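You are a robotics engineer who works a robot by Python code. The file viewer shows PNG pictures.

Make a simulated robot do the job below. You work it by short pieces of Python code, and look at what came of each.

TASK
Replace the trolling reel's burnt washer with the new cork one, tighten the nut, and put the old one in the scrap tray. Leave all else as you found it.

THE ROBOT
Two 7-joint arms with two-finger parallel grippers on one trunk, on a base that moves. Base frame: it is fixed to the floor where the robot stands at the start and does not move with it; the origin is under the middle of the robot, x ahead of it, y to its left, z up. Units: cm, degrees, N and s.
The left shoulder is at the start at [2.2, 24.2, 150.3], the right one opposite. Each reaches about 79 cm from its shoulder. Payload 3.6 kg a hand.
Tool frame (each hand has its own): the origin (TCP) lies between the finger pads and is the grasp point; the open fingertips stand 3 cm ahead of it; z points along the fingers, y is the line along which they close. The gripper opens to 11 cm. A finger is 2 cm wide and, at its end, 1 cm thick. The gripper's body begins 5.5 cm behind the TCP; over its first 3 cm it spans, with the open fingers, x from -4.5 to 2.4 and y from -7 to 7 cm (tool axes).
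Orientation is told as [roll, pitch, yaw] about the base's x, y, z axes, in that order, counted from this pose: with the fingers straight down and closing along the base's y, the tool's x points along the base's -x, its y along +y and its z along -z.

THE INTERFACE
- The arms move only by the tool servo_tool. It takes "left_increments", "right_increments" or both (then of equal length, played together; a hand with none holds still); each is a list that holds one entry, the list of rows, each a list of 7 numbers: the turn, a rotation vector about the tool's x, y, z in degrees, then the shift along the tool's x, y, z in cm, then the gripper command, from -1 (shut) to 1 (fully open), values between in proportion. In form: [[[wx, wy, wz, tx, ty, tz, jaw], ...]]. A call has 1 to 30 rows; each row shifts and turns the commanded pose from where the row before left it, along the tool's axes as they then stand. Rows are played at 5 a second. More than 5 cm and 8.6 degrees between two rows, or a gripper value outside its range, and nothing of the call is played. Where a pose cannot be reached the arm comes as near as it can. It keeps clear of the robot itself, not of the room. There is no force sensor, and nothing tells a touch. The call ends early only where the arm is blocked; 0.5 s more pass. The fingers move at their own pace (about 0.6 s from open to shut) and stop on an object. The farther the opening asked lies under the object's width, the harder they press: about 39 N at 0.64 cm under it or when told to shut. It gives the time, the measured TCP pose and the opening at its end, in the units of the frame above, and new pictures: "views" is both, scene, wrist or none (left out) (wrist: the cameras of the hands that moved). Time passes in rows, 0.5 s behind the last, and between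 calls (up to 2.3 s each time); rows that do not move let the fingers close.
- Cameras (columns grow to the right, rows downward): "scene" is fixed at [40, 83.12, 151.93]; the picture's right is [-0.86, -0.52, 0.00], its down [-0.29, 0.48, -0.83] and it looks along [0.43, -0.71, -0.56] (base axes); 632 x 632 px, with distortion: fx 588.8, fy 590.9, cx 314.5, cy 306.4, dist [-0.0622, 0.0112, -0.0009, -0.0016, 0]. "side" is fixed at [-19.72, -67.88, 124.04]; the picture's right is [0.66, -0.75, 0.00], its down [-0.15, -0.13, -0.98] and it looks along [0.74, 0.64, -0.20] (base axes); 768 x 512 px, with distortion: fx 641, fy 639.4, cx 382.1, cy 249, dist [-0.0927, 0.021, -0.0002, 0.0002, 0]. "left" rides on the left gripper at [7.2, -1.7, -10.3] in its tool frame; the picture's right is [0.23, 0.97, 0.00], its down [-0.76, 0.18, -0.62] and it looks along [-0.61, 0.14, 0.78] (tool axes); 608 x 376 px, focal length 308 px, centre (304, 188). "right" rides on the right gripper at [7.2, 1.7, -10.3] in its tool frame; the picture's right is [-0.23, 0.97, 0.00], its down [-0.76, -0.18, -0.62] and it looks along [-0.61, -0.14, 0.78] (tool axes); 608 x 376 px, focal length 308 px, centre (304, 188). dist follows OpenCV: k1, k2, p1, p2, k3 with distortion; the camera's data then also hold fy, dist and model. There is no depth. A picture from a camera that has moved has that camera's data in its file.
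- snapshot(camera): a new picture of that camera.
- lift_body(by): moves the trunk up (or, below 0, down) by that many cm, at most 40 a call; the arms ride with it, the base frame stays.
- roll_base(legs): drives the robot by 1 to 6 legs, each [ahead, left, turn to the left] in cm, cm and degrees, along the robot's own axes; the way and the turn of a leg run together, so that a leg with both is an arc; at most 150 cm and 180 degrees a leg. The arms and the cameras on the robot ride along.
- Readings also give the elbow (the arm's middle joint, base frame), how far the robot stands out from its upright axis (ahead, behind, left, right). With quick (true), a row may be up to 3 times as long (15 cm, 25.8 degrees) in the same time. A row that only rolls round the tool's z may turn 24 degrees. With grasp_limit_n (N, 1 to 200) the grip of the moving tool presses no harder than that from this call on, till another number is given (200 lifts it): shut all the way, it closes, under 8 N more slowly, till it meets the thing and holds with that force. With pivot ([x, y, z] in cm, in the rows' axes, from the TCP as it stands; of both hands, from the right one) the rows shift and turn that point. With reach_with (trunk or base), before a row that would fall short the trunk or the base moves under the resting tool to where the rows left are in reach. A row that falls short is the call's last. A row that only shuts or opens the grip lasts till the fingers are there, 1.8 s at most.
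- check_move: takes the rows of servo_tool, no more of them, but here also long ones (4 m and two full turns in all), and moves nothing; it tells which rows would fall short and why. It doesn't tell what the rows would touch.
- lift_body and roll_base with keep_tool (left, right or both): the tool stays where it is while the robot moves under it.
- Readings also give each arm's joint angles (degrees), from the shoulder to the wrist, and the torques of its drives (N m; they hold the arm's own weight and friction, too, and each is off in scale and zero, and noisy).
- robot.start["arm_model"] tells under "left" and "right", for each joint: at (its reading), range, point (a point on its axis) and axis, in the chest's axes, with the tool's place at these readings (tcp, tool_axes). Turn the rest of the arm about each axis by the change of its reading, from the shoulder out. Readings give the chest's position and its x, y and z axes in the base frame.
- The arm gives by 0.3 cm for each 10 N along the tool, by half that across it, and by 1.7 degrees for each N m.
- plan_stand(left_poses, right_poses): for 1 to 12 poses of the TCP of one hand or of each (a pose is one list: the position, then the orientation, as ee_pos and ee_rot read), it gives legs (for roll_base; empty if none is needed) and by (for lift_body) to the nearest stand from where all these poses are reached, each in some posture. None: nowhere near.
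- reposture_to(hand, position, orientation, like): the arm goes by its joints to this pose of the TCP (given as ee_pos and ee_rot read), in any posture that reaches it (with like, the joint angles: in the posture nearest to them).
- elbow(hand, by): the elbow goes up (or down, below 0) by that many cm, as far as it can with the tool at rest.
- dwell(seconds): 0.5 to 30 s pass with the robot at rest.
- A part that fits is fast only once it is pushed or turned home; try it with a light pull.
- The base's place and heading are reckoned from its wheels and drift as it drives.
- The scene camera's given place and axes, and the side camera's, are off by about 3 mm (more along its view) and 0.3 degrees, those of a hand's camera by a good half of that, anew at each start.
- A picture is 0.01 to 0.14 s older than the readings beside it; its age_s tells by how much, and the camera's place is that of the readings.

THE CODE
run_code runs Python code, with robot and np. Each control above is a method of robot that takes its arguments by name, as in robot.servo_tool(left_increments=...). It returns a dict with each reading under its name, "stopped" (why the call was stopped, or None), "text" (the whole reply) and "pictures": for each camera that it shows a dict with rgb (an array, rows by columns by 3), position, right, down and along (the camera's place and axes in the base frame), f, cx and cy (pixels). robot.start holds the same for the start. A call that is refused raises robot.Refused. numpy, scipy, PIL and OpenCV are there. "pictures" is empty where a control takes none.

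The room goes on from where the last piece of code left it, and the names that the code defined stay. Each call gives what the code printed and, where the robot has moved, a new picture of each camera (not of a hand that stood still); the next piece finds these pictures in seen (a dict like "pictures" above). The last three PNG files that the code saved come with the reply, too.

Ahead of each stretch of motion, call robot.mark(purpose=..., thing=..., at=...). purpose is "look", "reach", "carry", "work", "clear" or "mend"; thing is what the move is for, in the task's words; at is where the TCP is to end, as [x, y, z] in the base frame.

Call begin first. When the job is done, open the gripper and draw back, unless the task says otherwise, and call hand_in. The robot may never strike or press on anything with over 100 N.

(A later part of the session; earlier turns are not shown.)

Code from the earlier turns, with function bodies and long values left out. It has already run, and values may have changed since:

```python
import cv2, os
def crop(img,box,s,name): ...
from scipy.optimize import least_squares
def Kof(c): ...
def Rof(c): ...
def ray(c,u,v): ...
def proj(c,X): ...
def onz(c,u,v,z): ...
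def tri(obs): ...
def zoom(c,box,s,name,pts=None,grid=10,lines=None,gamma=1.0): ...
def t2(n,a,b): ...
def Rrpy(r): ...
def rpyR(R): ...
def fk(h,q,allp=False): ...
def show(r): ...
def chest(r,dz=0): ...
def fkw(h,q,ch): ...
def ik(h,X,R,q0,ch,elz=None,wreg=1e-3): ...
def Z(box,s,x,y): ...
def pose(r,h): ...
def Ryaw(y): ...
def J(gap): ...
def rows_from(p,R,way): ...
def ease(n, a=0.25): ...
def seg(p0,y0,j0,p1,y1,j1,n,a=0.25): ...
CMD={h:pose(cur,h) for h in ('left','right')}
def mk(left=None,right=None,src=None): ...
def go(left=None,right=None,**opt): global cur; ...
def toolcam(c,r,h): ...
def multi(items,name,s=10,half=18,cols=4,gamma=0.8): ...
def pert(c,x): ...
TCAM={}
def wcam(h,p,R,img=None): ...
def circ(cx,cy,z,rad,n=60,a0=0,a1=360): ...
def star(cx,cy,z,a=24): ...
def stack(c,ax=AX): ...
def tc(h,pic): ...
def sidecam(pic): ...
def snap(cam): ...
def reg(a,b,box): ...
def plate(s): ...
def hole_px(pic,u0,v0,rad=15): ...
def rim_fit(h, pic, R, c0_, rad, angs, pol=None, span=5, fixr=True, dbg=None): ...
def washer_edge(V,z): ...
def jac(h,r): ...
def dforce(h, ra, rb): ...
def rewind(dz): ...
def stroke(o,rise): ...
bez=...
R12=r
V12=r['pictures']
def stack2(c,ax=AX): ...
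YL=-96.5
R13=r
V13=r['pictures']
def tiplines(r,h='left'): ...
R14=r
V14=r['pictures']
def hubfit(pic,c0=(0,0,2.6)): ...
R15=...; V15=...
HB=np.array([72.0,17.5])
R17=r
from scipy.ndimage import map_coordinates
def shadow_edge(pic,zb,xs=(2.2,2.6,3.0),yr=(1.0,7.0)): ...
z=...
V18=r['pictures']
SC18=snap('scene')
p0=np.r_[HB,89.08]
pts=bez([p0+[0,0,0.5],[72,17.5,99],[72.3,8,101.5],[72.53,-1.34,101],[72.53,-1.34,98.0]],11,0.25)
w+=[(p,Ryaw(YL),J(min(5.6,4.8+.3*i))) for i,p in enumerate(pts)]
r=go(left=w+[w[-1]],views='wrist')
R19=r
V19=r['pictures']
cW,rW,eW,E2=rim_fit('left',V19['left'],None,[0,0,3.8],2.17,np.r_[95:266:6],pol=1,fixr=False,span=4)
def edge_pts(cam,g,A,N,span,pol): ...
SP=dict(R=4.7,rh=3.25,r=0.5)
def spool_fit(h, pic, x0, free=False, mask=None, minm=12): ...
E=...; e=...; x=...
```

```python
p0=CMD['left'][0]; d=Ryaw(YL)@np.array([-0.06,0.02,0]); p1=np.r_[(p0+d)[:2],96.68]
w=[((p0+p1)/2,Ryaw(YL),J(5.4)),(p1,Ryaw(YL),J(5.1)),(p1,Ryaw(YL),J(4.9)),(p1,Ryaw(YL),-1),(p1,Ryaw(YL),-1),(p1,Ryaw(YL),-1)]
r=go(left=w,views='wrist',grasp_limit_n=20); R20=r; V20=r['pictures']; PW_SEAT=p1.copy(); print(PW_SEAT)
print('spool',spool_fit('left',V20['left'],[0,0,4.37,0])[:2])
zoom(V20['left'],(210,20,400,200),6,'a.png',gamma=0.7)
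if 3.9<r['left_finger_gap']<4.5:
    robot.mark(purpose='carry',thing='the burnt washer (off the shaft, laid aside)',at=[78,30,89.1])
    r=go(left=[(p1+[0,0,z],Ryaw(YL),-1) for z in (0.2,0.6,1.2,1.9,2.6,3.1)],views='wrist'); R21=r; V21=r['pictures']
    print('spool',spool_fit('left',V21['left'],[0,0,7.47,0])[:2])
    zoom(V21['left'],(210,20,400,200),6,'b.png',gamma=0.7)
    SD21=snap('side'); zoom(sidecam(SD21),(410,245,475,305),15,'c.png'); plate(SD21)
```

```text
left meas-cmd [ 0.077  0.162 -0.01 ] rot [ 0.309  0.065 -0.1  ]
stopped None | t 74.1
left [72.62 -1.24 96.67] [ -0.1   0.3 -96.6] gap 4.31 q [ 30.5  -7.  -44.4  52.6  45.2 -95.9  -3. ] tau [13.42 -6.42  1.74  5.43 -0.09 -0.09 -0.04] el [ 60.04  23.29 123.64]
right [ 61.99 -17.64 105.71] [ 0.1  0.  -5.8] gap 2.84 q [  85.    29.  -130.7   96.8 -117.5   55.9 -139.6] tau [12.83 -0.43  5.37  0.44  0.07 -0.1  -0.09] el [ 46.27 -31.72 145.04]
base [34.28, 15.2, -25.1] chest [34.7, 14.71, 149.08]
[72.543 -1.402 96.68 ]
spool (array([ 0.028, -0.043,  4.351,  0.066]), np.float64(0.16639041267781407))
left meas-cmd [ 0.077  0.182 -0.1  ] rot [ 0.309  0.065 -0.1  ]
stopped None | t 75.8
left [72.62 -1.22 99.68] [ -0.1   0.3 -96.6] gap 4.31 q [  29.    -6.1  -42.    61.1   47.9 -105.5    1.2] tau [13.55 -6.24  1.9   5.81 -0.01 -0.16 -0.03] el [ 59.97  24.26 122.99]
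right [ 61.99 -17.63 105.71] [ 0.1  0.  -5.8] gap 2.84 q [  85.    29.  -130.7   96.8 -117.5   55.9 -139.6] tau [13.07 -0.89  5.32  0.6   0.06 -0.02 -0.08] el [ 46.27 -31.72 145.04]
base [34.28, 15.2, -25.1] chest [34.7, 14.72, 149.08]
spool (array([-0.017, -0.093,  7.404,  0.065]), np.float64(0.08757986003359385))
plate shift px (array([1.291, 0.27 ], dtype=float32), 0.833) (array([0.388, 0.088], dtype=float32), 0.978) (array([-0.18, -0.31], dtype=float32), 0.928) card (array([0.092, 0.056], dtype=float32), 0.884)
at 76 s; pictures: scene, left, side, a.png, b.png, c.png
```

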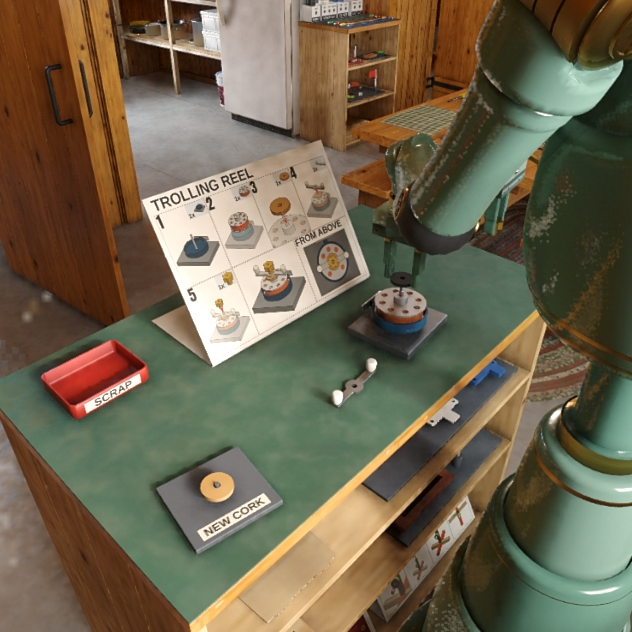

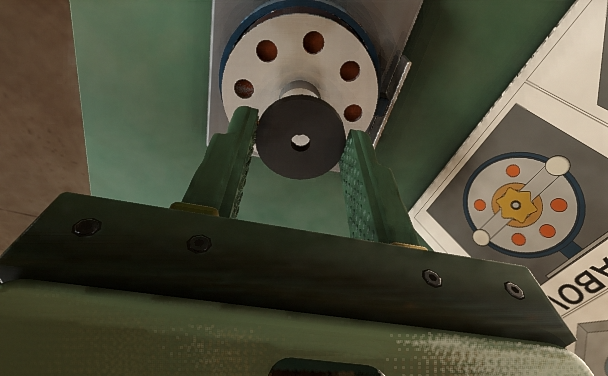

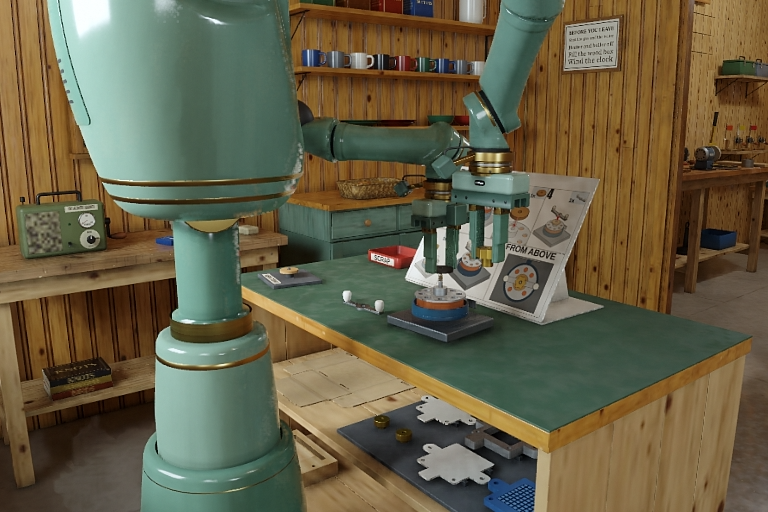

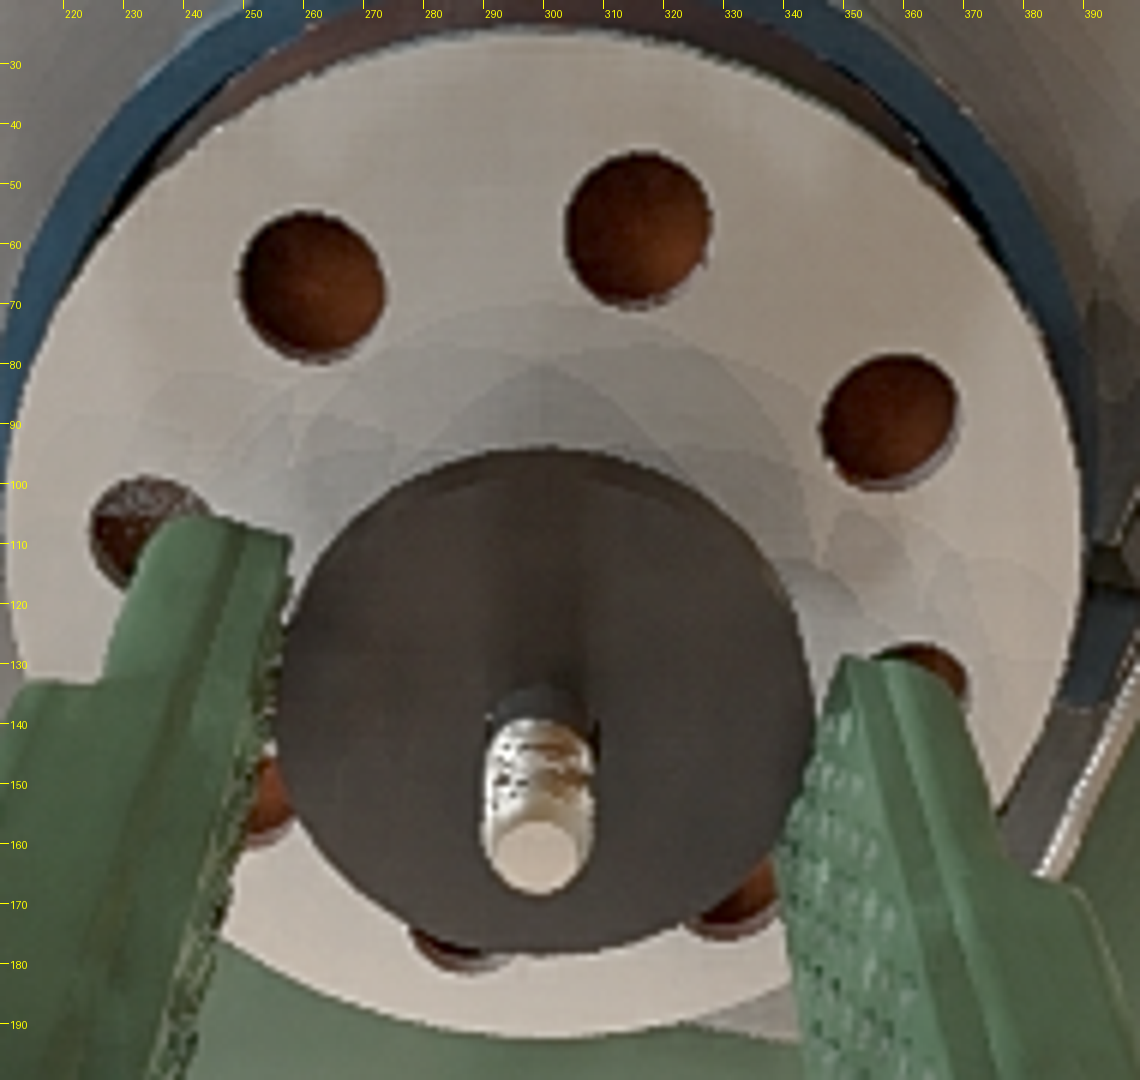

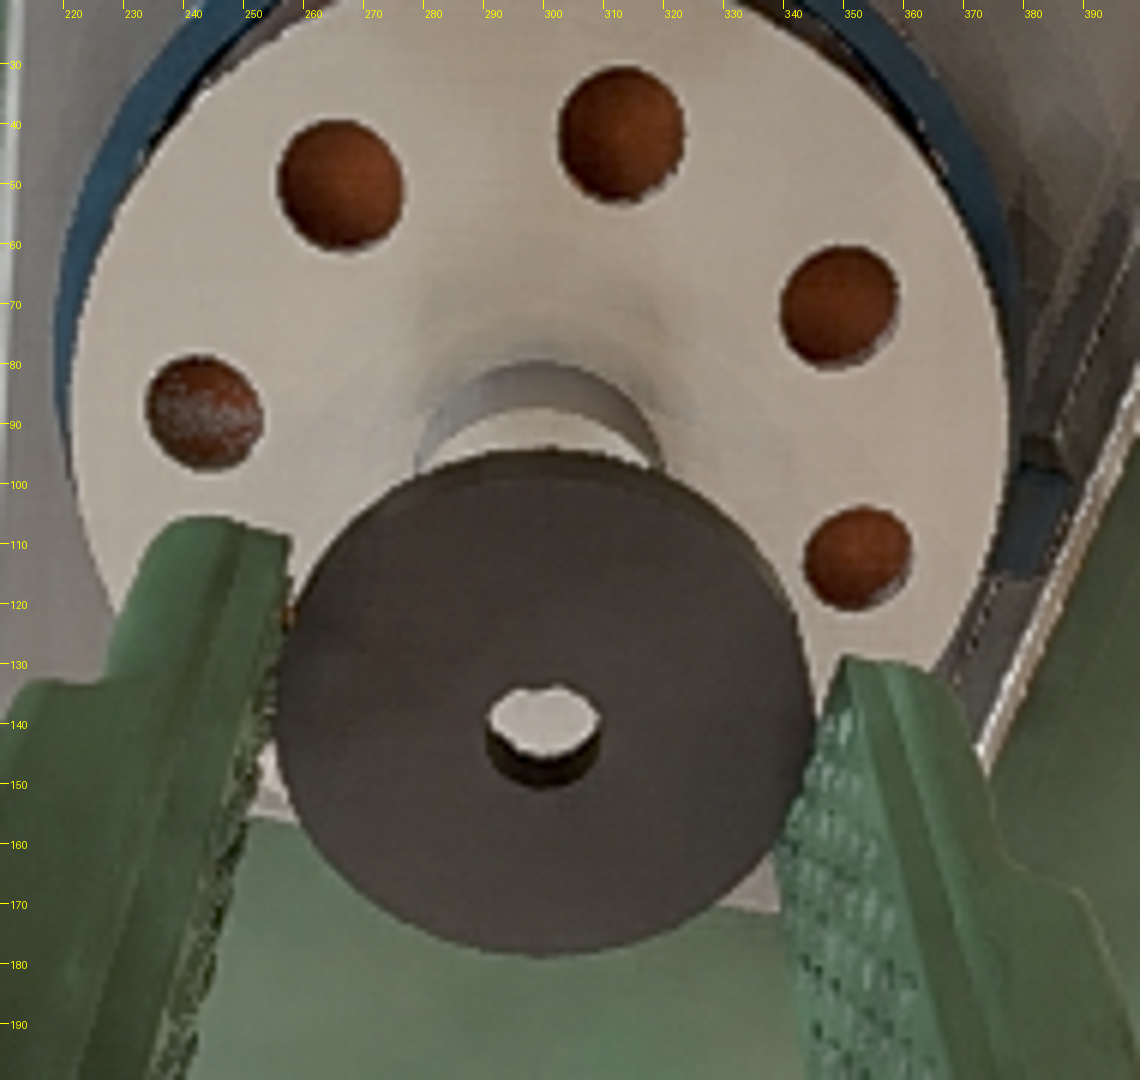

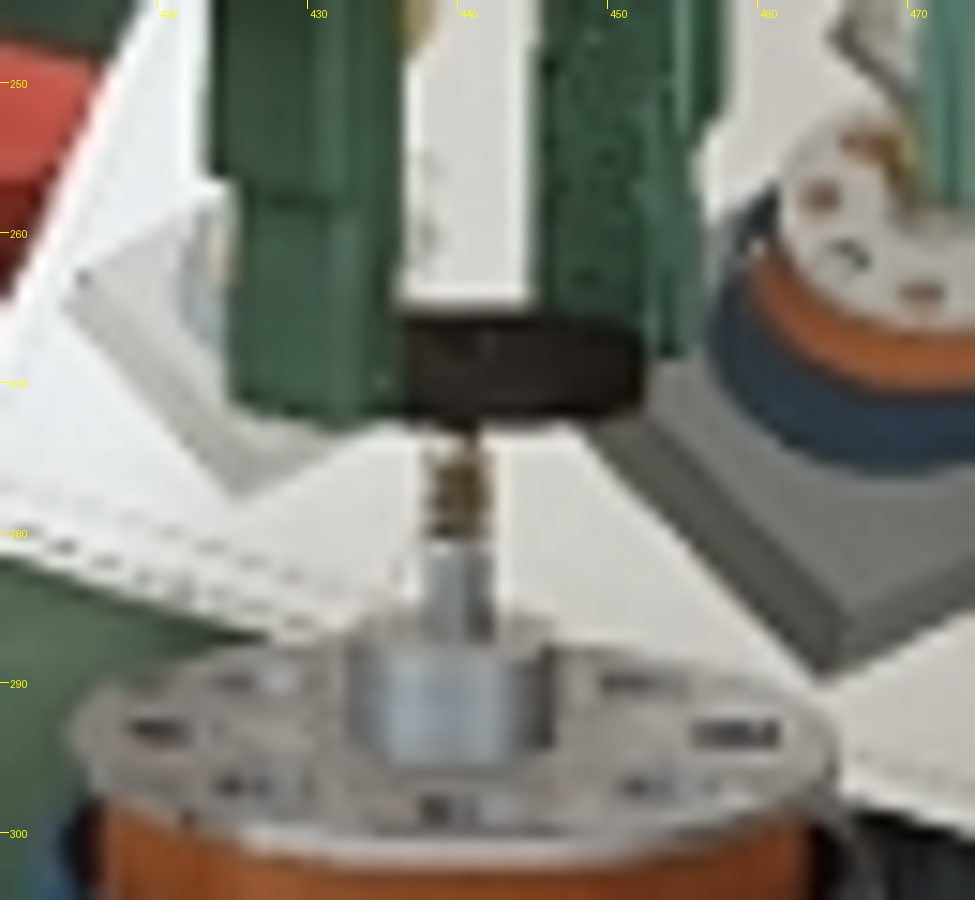

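```python
p0=CMD['left'][0]; WB=np.array([78.0,30.0])
pts=bez([p0,[75,14,101],[78,30,99],[*WB,89.9]],12,0.3)
print(np.round(pts,1))
w=[(p,Ryaw(YL),-1) for p in pts]; print(robot.check_move(**mk(w))['text'])
r=go(left=w,views='wrist'); R22=r; V22=r['pictures']
r=go(left=[(np.r_[WB,z],Ryaw(YL),-1) for z in (89.5,89.2,89.08)],views='wrist'); R23=r; V23=r['pictures']
print('F',dforce('left',R22,R23))
zoom(V22['left'],(210,40,460,220),4.5,'a.png',gamma=0.8); zoom(V23['left'],(210,40,460,220),4.5,'b.png',gamma=0.8)
```

```text
[[ 72.6  -0.8  99.8]
 [ 72.9   1.   99.9]
 [ 73.4   3.9 100.1]
 [ 74.1   8.  100.1]
 [ 74.8  12.3  99.9]
 [ 75.6  16.5  99.4]
 [ 76.3  20.7  98.6]
 [ 77.   24.6  97.1]
 [ 77.6  28.   94.7]
 [ 77.9  29.6  92.2]
 [ 78.   30.   90.5]
 [ 78.   30.   89.9]]
every row is in reach
left meas-cmd [0.02 0.05 0.07] rot [ 0.199 -0.023 -0.2  ]
stopped None | t 78.5
left [78.02 30.05 89.97] [  0.    0.2 -96.7] gap 4.31 q [  6.5  29.1 -28.3  74.9  54.  -81.9 -31.1] tau [ 9.08  3.96  3.34  4.2  -0.1  -0.06 -0.08] el [ 57.27  46.24 121.8 ]
right [ 62.   -17.62 105.72] [ 0.1  0.  -5.8] gap 2.84 q [  85.    29.  -130.7   96.8 -117.5   55.9 -139.6] tau [12.76 -1.13  5.52  0.14  0.07 -0.05 -0.1 ] el [ 46.27 -31.72 145.04]
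base [34.28, 15.2, -25.1] chest [34.7, 14.74, 149.08]
left meas-cmd [0.   0.12 0.05] rot [ 0.199 -0.023 -0.2  ]
stopped None | t 79.5
left [78.   30.12 89.13] [  0.    0.2 -96.7] gap 4.31 q [  6.9  28.5 -28.7  72.7  53.2 -80.  -32.4] tau [ 8.78  4.46  3.4   4.15 -0.13  0.   -0.09] el [ 57.62  46.06 121.49]
right [ 62.   -17.62 105.71] [ 0.1  0.  -5.8] gap 2.84 q [  85.    29.  -130.7   96.8 -117.5   55.9 -139.6] tau [13.19 -0.7   5.57  0.25  0.06 -0.05 -0.12] el [ 46.27 -31.72 145.04]
base [34.28, 15.2, -25.1] chest [34.7, 14.73, 149.08]
F [ 0.4    0.081 -0.8  ]
at 79 s; pictures: scene, left, side, a.png, b.png
```

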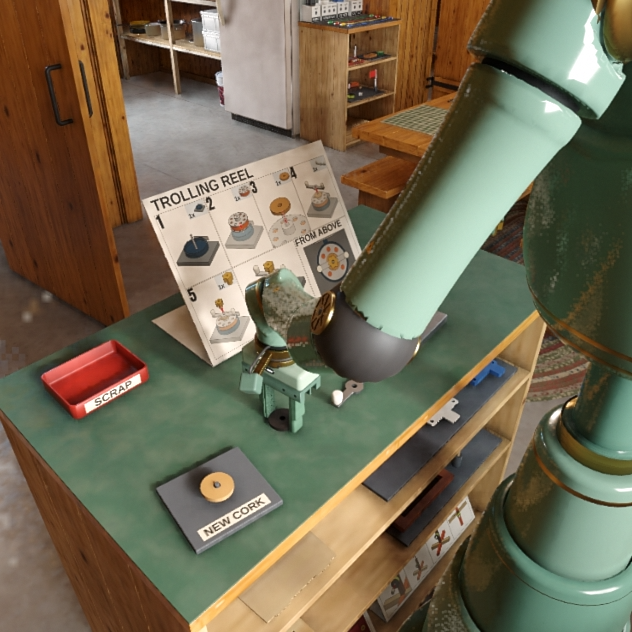

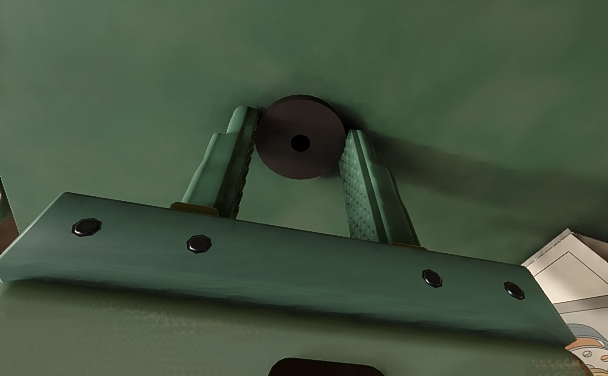

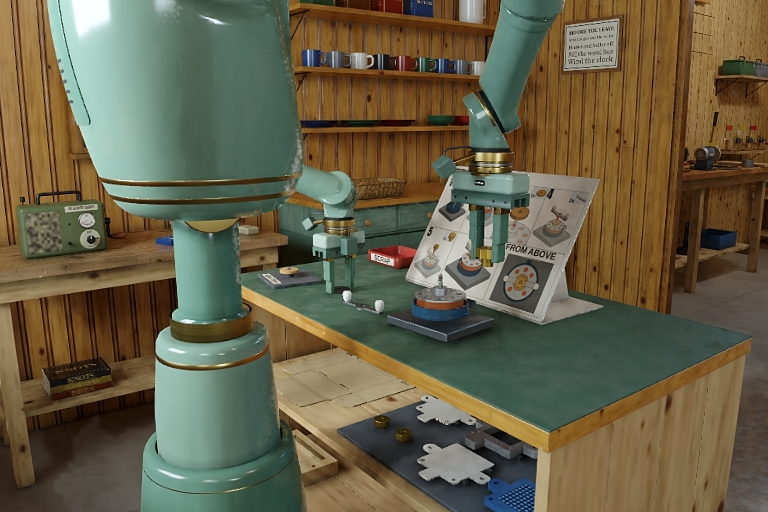

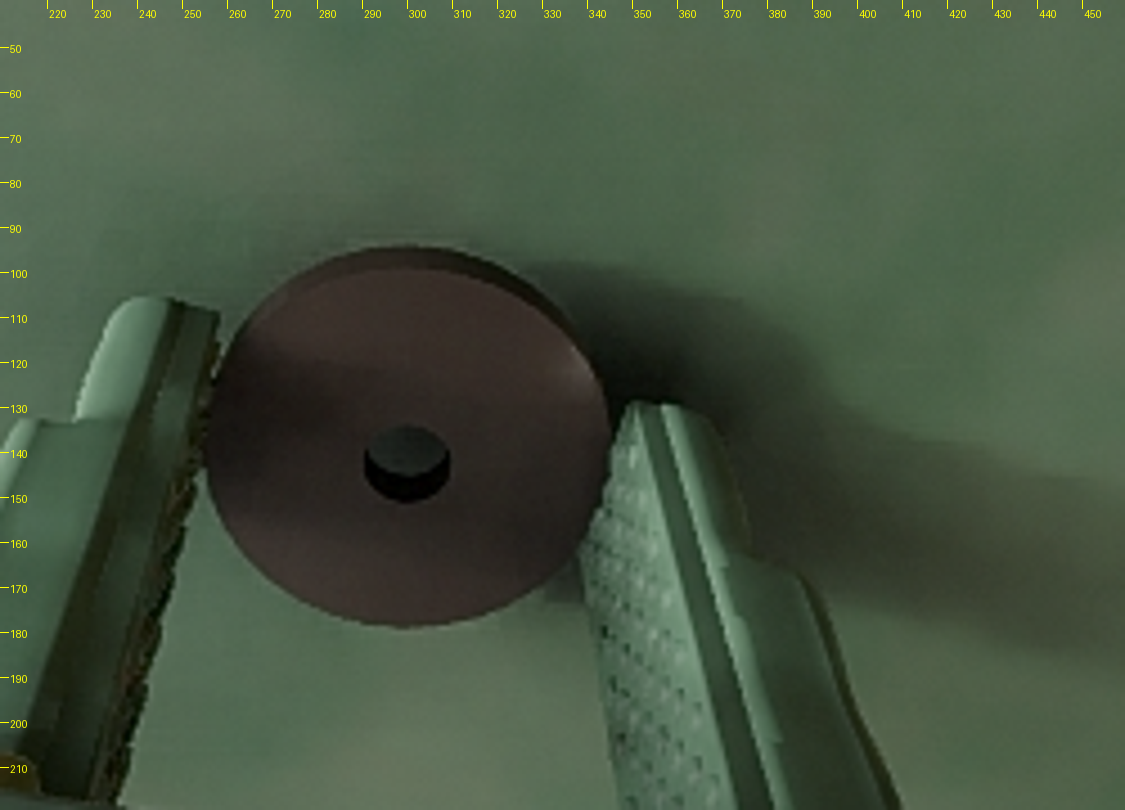

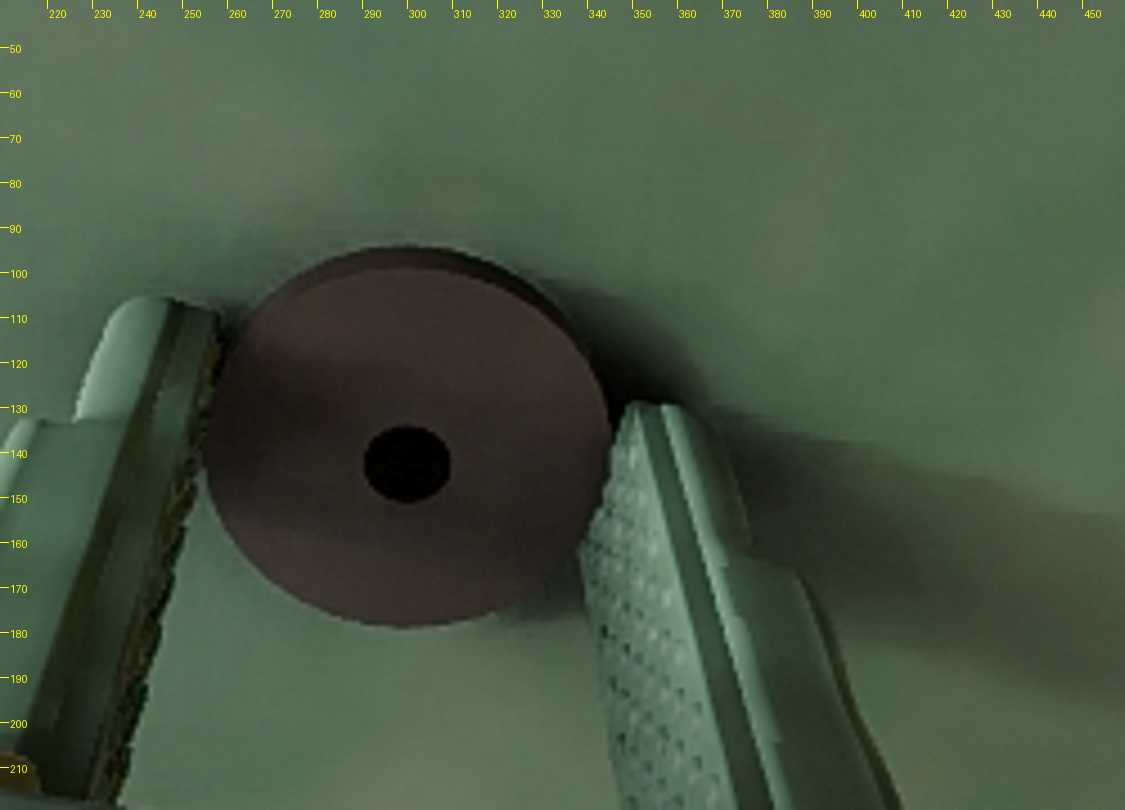

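```python
CK=np.array([77.1,46.2])
robot.mark(purpose='reach',thing='the new cork washer',at=[*CK,91.2])
p0=CMD['left'][0]
r=go(left=[(p0,Ryaw(YL),J(4.9)),(p0+[0,0,0.05],Ryaw(YL),J(5.5))],views='wrist'); R24=r; V24=r['pictures']
print('drop px',reg(V23['left'],V24['left'],(280,125,320,160)))
p0=CMD['left'][0]
pts=bez([p0,p0+[0,0,6],[77.2,44,96],[*CK,93.3]],9,0.3); print(np.round(pts,1))
w=[(p,Ryaw(YL),J(5.8)) for p in pts]; print(robot.check_move(**mk(w))['text'])
r=go(left=w+[w[-1]],views='wrist'); R25=r; V25=r['pictures']
zoom(V25['left'],(210,20,400,200),6,'a.png',gamma=0.9)
SD25=snap('side'); zoom(SD25,(255,235,335,300),14,'b.png')
SC25=snap('scene'); zoom(SC25,(160,420,290,540),8,'c.png')
```

```text
left meas-cmd [ 0.01 -0.02 -0.05] rot [ 0.21   0.076 -0.2  ]
stopped None | t 80.7
left [78.01 29.98 89.08] [ -0.1   0.2 -96.7] gap 5.51 q [  6.9  28.4 -28.7  72.7  53.2 -80.1 -32.3] tau [ 8.96  4.4   3.34  4.23 -0.06 -0.11 -0.08] el [ 57.62  46.06 121.49]
right [ 62.   -17.62 105.71] [ 0.1  0.  -5.8] gap 2.84 q [  85.    29.  -130.7   96.8 -117.5   55.9 -139.6] tau [12.93 -0.65  5.43  0.26  0.08 -0.06 -0.1 ] el [ 46.27 -31.72 145.04]
base [34.28, 15.2, -25.1] chest [34.7, 14.74, 149.08]
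drop px (array([ 0.742, -2.479], dtype=float32), 0.958)
[[78.  30.  89.7]
 [78.  30.7 91.2]
 [77.8 32.8 93. ]
 [77.7 35.6 94.1]
 [77.5 38.5 94.6]
 [77.4 41.5 94.7]
 [77.2 44.3 94.3]
 [77.1 45.8 93.7]
 [77.1 46.2 93.3]]
every row is in reach
left meas-cmd [-0.15  0.17  0.01] rot [ 0.111  0.088 -0.1  ]
stopped None | t 82.9
left [76.95 46.37 93.31] [ -0.1   0.1 -96.6] gap 5.8 q [-11.2  48.5 -16.3  83.5  67.5 -73.2 -44.7] tau [ 5.69  9.22  4.48  3.29 -0.19 -0.18 -0.04] el [ 54.83  57.69 127.72]
right [ 61.99 -17.62 105.72] [ 0.1  0.  -5.8] gap 2.84 q [  85.    29.1 -130.7   96.9 -117.5   56.  -139.6] tau [12.98 -1.06  5.86  0.32  0.04 -0.03 -0.08] el [ 46.16 -31.41 144.48]
base [34.28, 15.2, -25.1] chest [34.76, 14.84, 149.06]
at 83 s; pictures: scene, left, side, a.png, b.png, c.png
```

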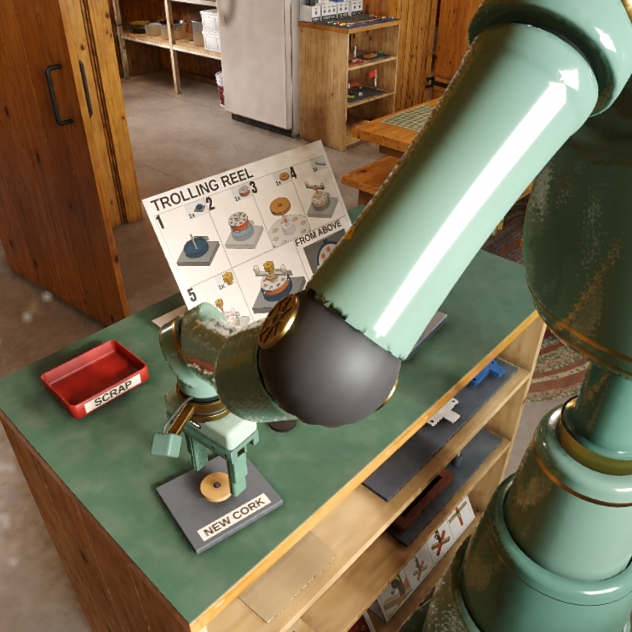

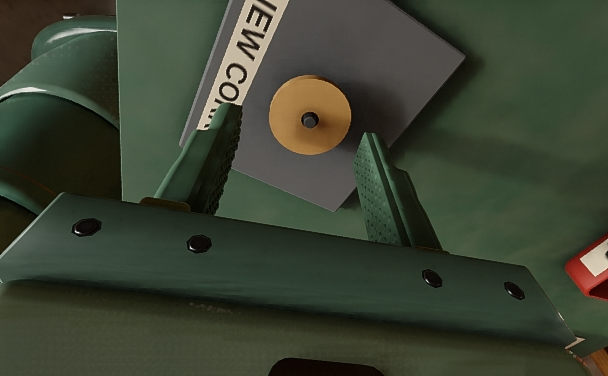

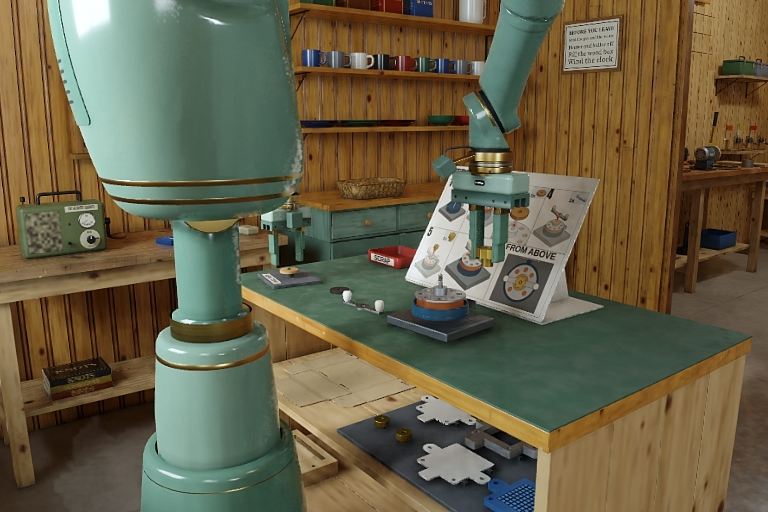

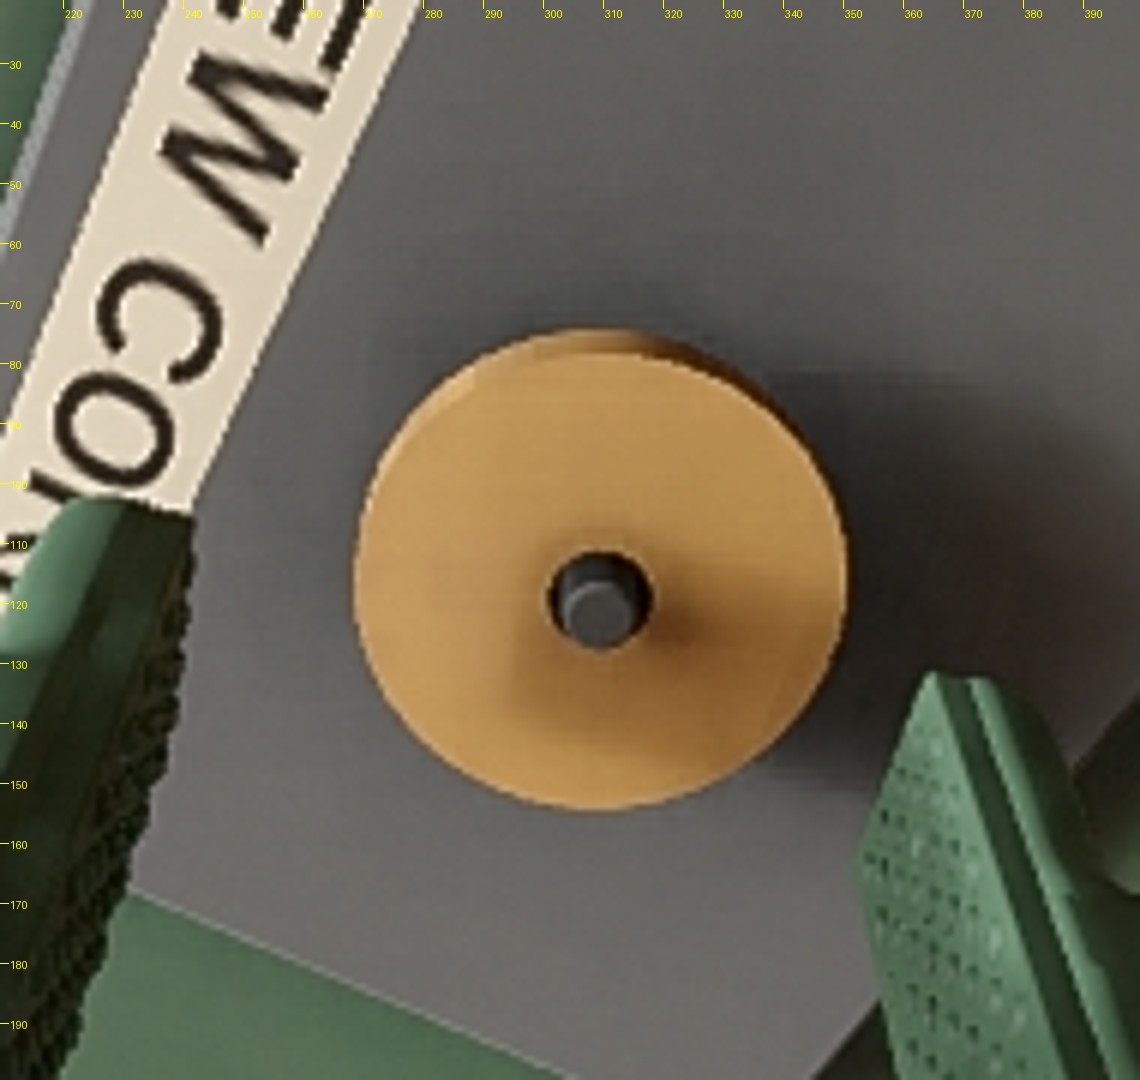

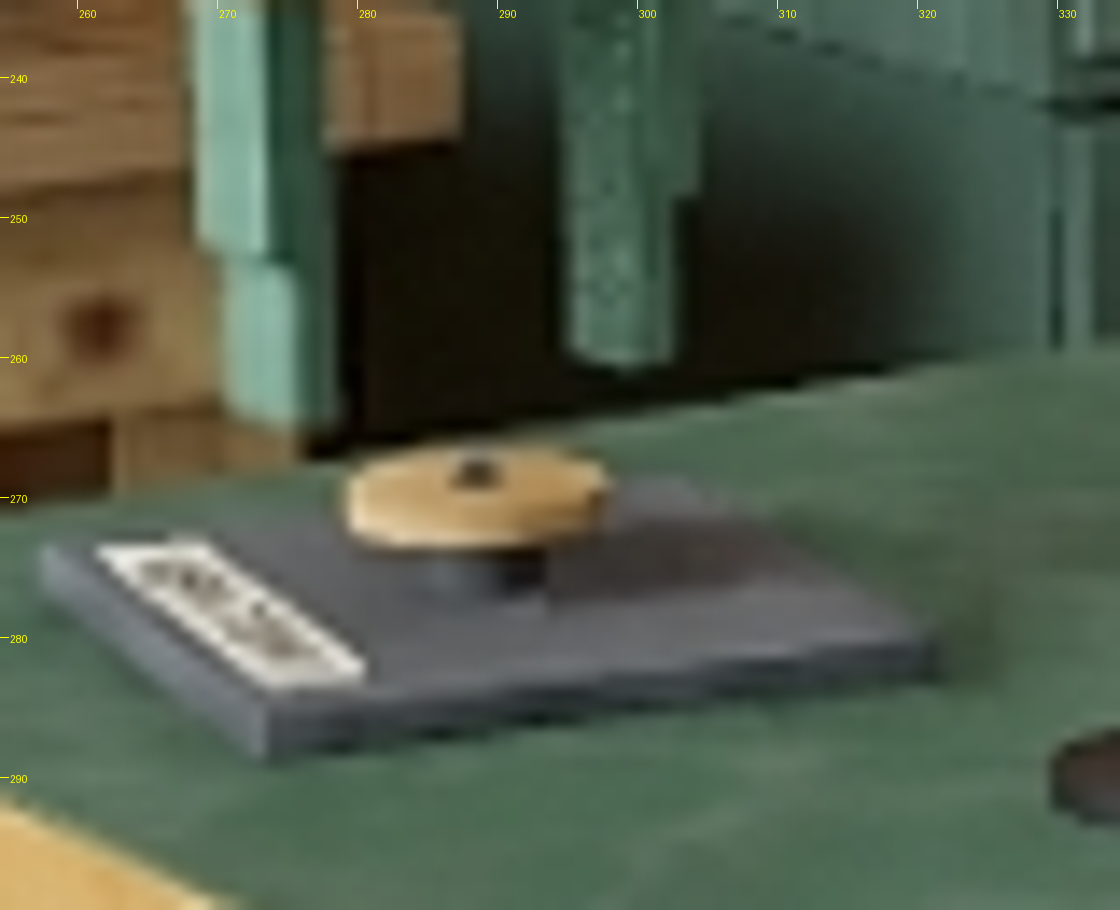

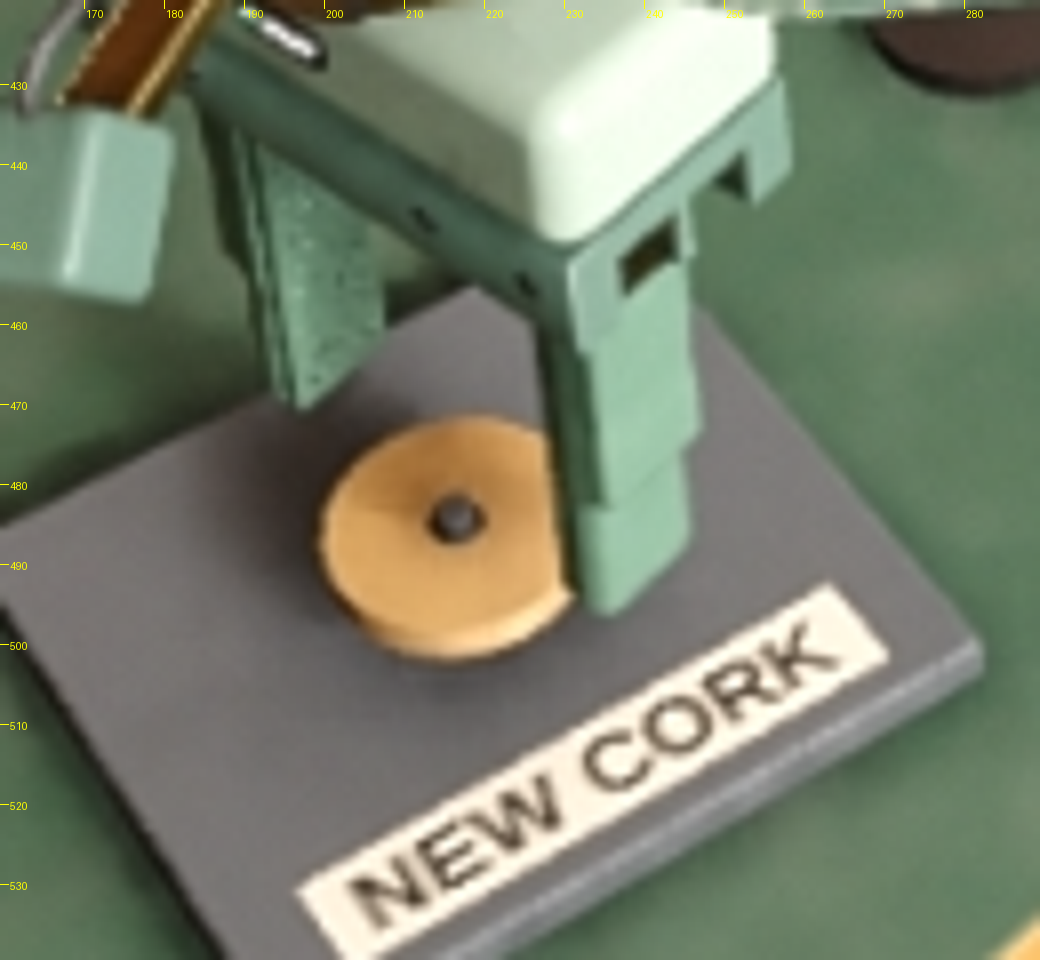

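```python
def disc_fit(h,pic,c0_,R_,t_,chan,pol,free='R',skip=(),span0=5):
    # silhouette of a level disc: top rim on the far side, bottom rim on the near side
    cam=TCAM[h]; img=pic['rgb'].astype(np.float32); g=cv2.GaussianBlur(img@np.array(chan,np.float32),(0,0),0.5)
    a=np.arange(0,360,4.); keep=np.ones(len(a),bool)
    for lo,hi in skip: keep&=~((a>=lo)&(a<=hi))
    a=a[keep]; t=np.radians(a); cp=cam['position']
    def model(x,dr=0):
        zz,rr=(c0_[2],x[2]) if free=='R' else (x[2],R_)
        px=x[0]+(rr+dr)*np.cos(t); py=x[1]+(rr+dr)*np.sin(t)
        near=(cp[0]-px)*np.cos(t)+(cp[1]-py)*np.sin(t)>0
        return proj(cam,np.c_[px,py,zz+t_*near])
    x=np.array([c0_[0],c0_[1],R_ if free=='R' else c0_[2]],float)
    for span in (span0,3,2):
        A=model(x); N=model(x,.05)-A; nn=np.linalg.norm(N,axis=1); N/=nn[:,None]
        E,M=edge_pts(cam,g,A,N,span,pol); ok=(M>0.3*np.median(M))&(nn<1.5)
        sol=least_squares(lambda x:((model(x)-E)*N).sum(1)[ok],x,loss='cauchy',f_scale=.3); x=sol.x
    return x,np.median(np.abs(sol.fun)),E[ok]
SK=((60,120),(240,300))
for nm,V,z in (('19',V19,3.74),('20',V20,2.46),('21',V21,2.46),('23',V23,2.46),('24',V24,2.46)):
    print(nm,disc_fit('left',V['left'],[0,0,z],2.17,0.6,[0,1,0],1,skip=SK)[:2])
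for z in (4.2,4.4,4.6,4.8):
    o=onz(TCAM['left'],309.5,119,z); x,e,E=disc_fit('left',V25['left'],o,2.17,0.6,[1,0,-1],-1); print(z,x,e)
s25=sidecam(SD25); 
p,R=pose(R25,'left')
print([np.round(proj(s25,l),1) for l in tiplines(R25)]); print(proj(s25,[p+R@[0,0.45,z] for z in (4.2,4.4,4.6)]))
```

```text
19 (array([-0.076,  0.054,  2.18 ]), np.float64(0.11113287754622163))
20 (array([-0.039, -0.003,  2.184]), np.float64(0.08215435002509781))
21 (array([-0.045, -0.005,  2.185]), np.float64(0.0845283340546997))
23 (array([-0.045, -0.009,  2.186]), np.float64(0.08286008366702914))
24 (array([0.094, 0.002, 2.17 ]), np.float64(0.07174928467609251))
4.2 [0.427 0.376 2.13 ] 0.09082035826154014
4.4 [0.334 0.402 2.16 ] 0.09033346551550134
4.6 [0.242 0.428 2.189] 0.08682779798423608
4.8 [0.149 0.454 2.219] 0.0867536293639844
[array([[295.4, 260.1],
       [300.2, 261.5],
       [303.6, 260.9],
       [298.8, 259.5],
       [295.4, 260.1]]), array([[274.4, 263.7],
       [279.1, 265.1],
       [275.4, 265.8],
       [270.8, 264.3],
       [274.4, 263.7]])]
[[289.099 267.222]
 [289.122 268.038]
 [289.145 268.853]]
at 83 s; pictures: none, as the robot has not moved
```

```python
p0=CMD['left'][0]; d=Ryaw(YL)@np.array([0.24,0.37,2.33]); p1=p0+d
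w=[(p0+d*[.6,.6,.25],Ryaw(YL),J(5.8)),(p0+d*[1,1,.65],Ryaw(YL),J(5.6)),(p1,Ryaw(YL),J(5.2))]
r=go(left=w,views='wrist'); R26=r; V26=r['pictures']
x,e,E=disc_fit('left',V26['left'],[0,0,2.23],2.184,0.6,[1,0,-1],-1,free='z'); print('cork',x,e)
p2=p1+Ryaw(YL)@np.array([np.clip(x[0],-.2,.2),np.clip(x[1],-.2,.2),0])
if np.hypot(x[0],x[1])<0.3 and 1.9<x[2]<2.55:
    r=go(left=[(p2,Ryaw(YL),J(4.8)),(p2,Ryaw(YL),-1),(p2,Ryaw(YL),-1),(p2,Ryaw(YL),-1)],views='wrist',grasp_limit_n=18); R27=r; V27=r['pictures']
    print('cork',disc_fit('left',V27['left'],[0,0,2.23],2.184,0.6,[1,0,-1],-1,free='z',skip=SK)[:2])
    zoom(V27['left'],(210,20,400,200),6,'a.png',gamma=0.9)
    if 4.0<r['left_finger_gap']<4.5:
        robot.mark(purpose='carry',thing='the new cork washer (onto the shaft)',at=[72.53,-1.36,96.4])
        p3=p2+[0,0,1.6]; END=np.array([72.52,-1.36,99.5])
        pts=[p2+[0,0,.3],p2+[0,0,.9],p3]+bez([p3,p3+[0,0,7],[74,18,103],[72.52,-1.36,102],END],17,0.2); print(np.round(pts,1))
        w=[(p,Ryaw(YL),-1) for p in pts]; w+=[w[-1]]*2; cm=robot.check_move(**mk(w))['text']; print(cm)
        if 'every row' in cm:
            r=go(left=w,views='wrist'); R28=r; V28=r['pictures']
            print('cork',disc_fit('left',V28['left'],[0,0,2.23],2.184,0.6,[1,0,-1],-1,free='z',skip=SK)[:2])
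            x,e,E=spool_fit('left',V28['left'],[0,0,7.15,0]); print('spool',x,e,len(E))
            zoom(V28['left'],(210,10,400,200),5.5,'b.png',gamma=0.9,pts=E)
            SD28=snap('side'); zoom(sidecam(SD28),(410,245,475,305),15,'c.png')
```

```text
left meas-cmd [-0.095  0.093 -0.05 ] rot [ 0.145  0.386 -0.2  ]
stopped None | t 84.0
left [77.4  46.49 90.92] [ -0.4   0.1 -96.7] gap 5.22 q [ -7.9  45.4 -17.9  76.3  66.  -70.3 -49.6] tau [ 5.2  10.03  4.65  3.18 -0.17 -0.05 -0.03] el [ 55.67  55.72 126.31]
right [ 61.99 -17.61 105.72] [ 0.1  0.  -5.8] gap 2.84 q [  85.    29.1 -130.7   96.9 -117.5   56.  -139.6] tau [12.99 -0.76  5.29  0.38  0.06 -0.03 -0.13] el [ 46.16 -31.41 144.48]
base [34.28, 15.2, -25.1] chest [34.76, 14.84, 149.06]
cork [-0.027  0.096  2.235] 0.15193512427838693
left meas-cmd [-0.047  0.091  0.   ] rot [ 0.309  0.065 -0.1  ]
stopped None | t 85.7
left [77.54 46.45 90.97] [ -0.1   0.3 -96.6] gap 4.02 q [ -7.7  45.3 -18.   76.2  65.6 -70.2 -49.4] tau [ 5.73  9.59  4.54  2.92 -0.15 -0.07 -0.05] el [ 55.57  55.63 126.35]
right [ 61.99 -17.61 105.71] [ 0.1  0.  -5.8] gap 2.84 q [  85.    29.1 -130.7   96.9 -117.5   56.  -139.6] tau [12.99 -0.78  5.67  0.42  0.06 -0.07 -0.14] el [ 46.16 -31.41 144.48]
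base [34.28, 15.2, -25.1] chest [34.76, 14.83, 149.06]
cork (array([-0.024, -0.022,  2.264]), np.float64(0.10402081321915543))
[[ 77.6  46.4  91.3]
 [ 77.6  46.4  91.9]
 [ 77.6  46.4  92.6]
 [ 77.6  46.3  93.1]
 [ 77.5  45.5  94.5]
 [ 77.2  43.3  96.1]
 [ 76.8  39.9  97.6]
 [ 76.4  36.3  98.6]
 [ 76.   32.7  99.4]
 [ 75.6  29.  100.1]
 [ 75.1  25.4 100.6]
 [ 74.7  21.7 100.9]
 [ 74.4  18.  101.2]
 [ 74.   14.2 101.4]
 [ 73.6  10.5 101.5]
 [ 73.2   6.8 101.4]
 [ 72.9   3.1 101.1]
 [ 72.7   0.4 100.6]
 [ 72.5  -1.1 100. ]
 [ 72.5  -1.4  99.5]]
every row is in reach
left meas-cmd [0.   0.09 0.01] rot [ 0.077 -0.21  -0.1  ]
stopped None | t 90.2
left [72.52 -1.27 99.51] [  0.2   0.1 -96.6] gap 4.02 q [  30.5   -4.2  -46.7   61.1   51.  -103.3    2.9] tau [13.29 -5.74  2.34  5.75 -0.07 -0.11 -0.08] el [ 60.46  24.56 123.09]
right [ 62.   -17.63 105.71] [ 0.1  0.  -5.8] gap 2.84 q [  84.9   29.  -130.7   96.7 -117.5   55.9 -139.6] tau [12.67 -0.14  5.34  0.13  0.06 -0.03 -0.13] el [ 46.09 -31.44 144.54]
base [34.28, 15.2, -25.1] chest [34.79, 14.9, 149.1]
cork (array([-0.062, -0.01 ,  2.311]), np.float64(0.08735733827613683))
spool [ 0.032 -0.035  7.143 -0.063] 0.12210016707195079 164
at 90 s; pictures: scene, left, side, a.png, b.png, c.png
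```

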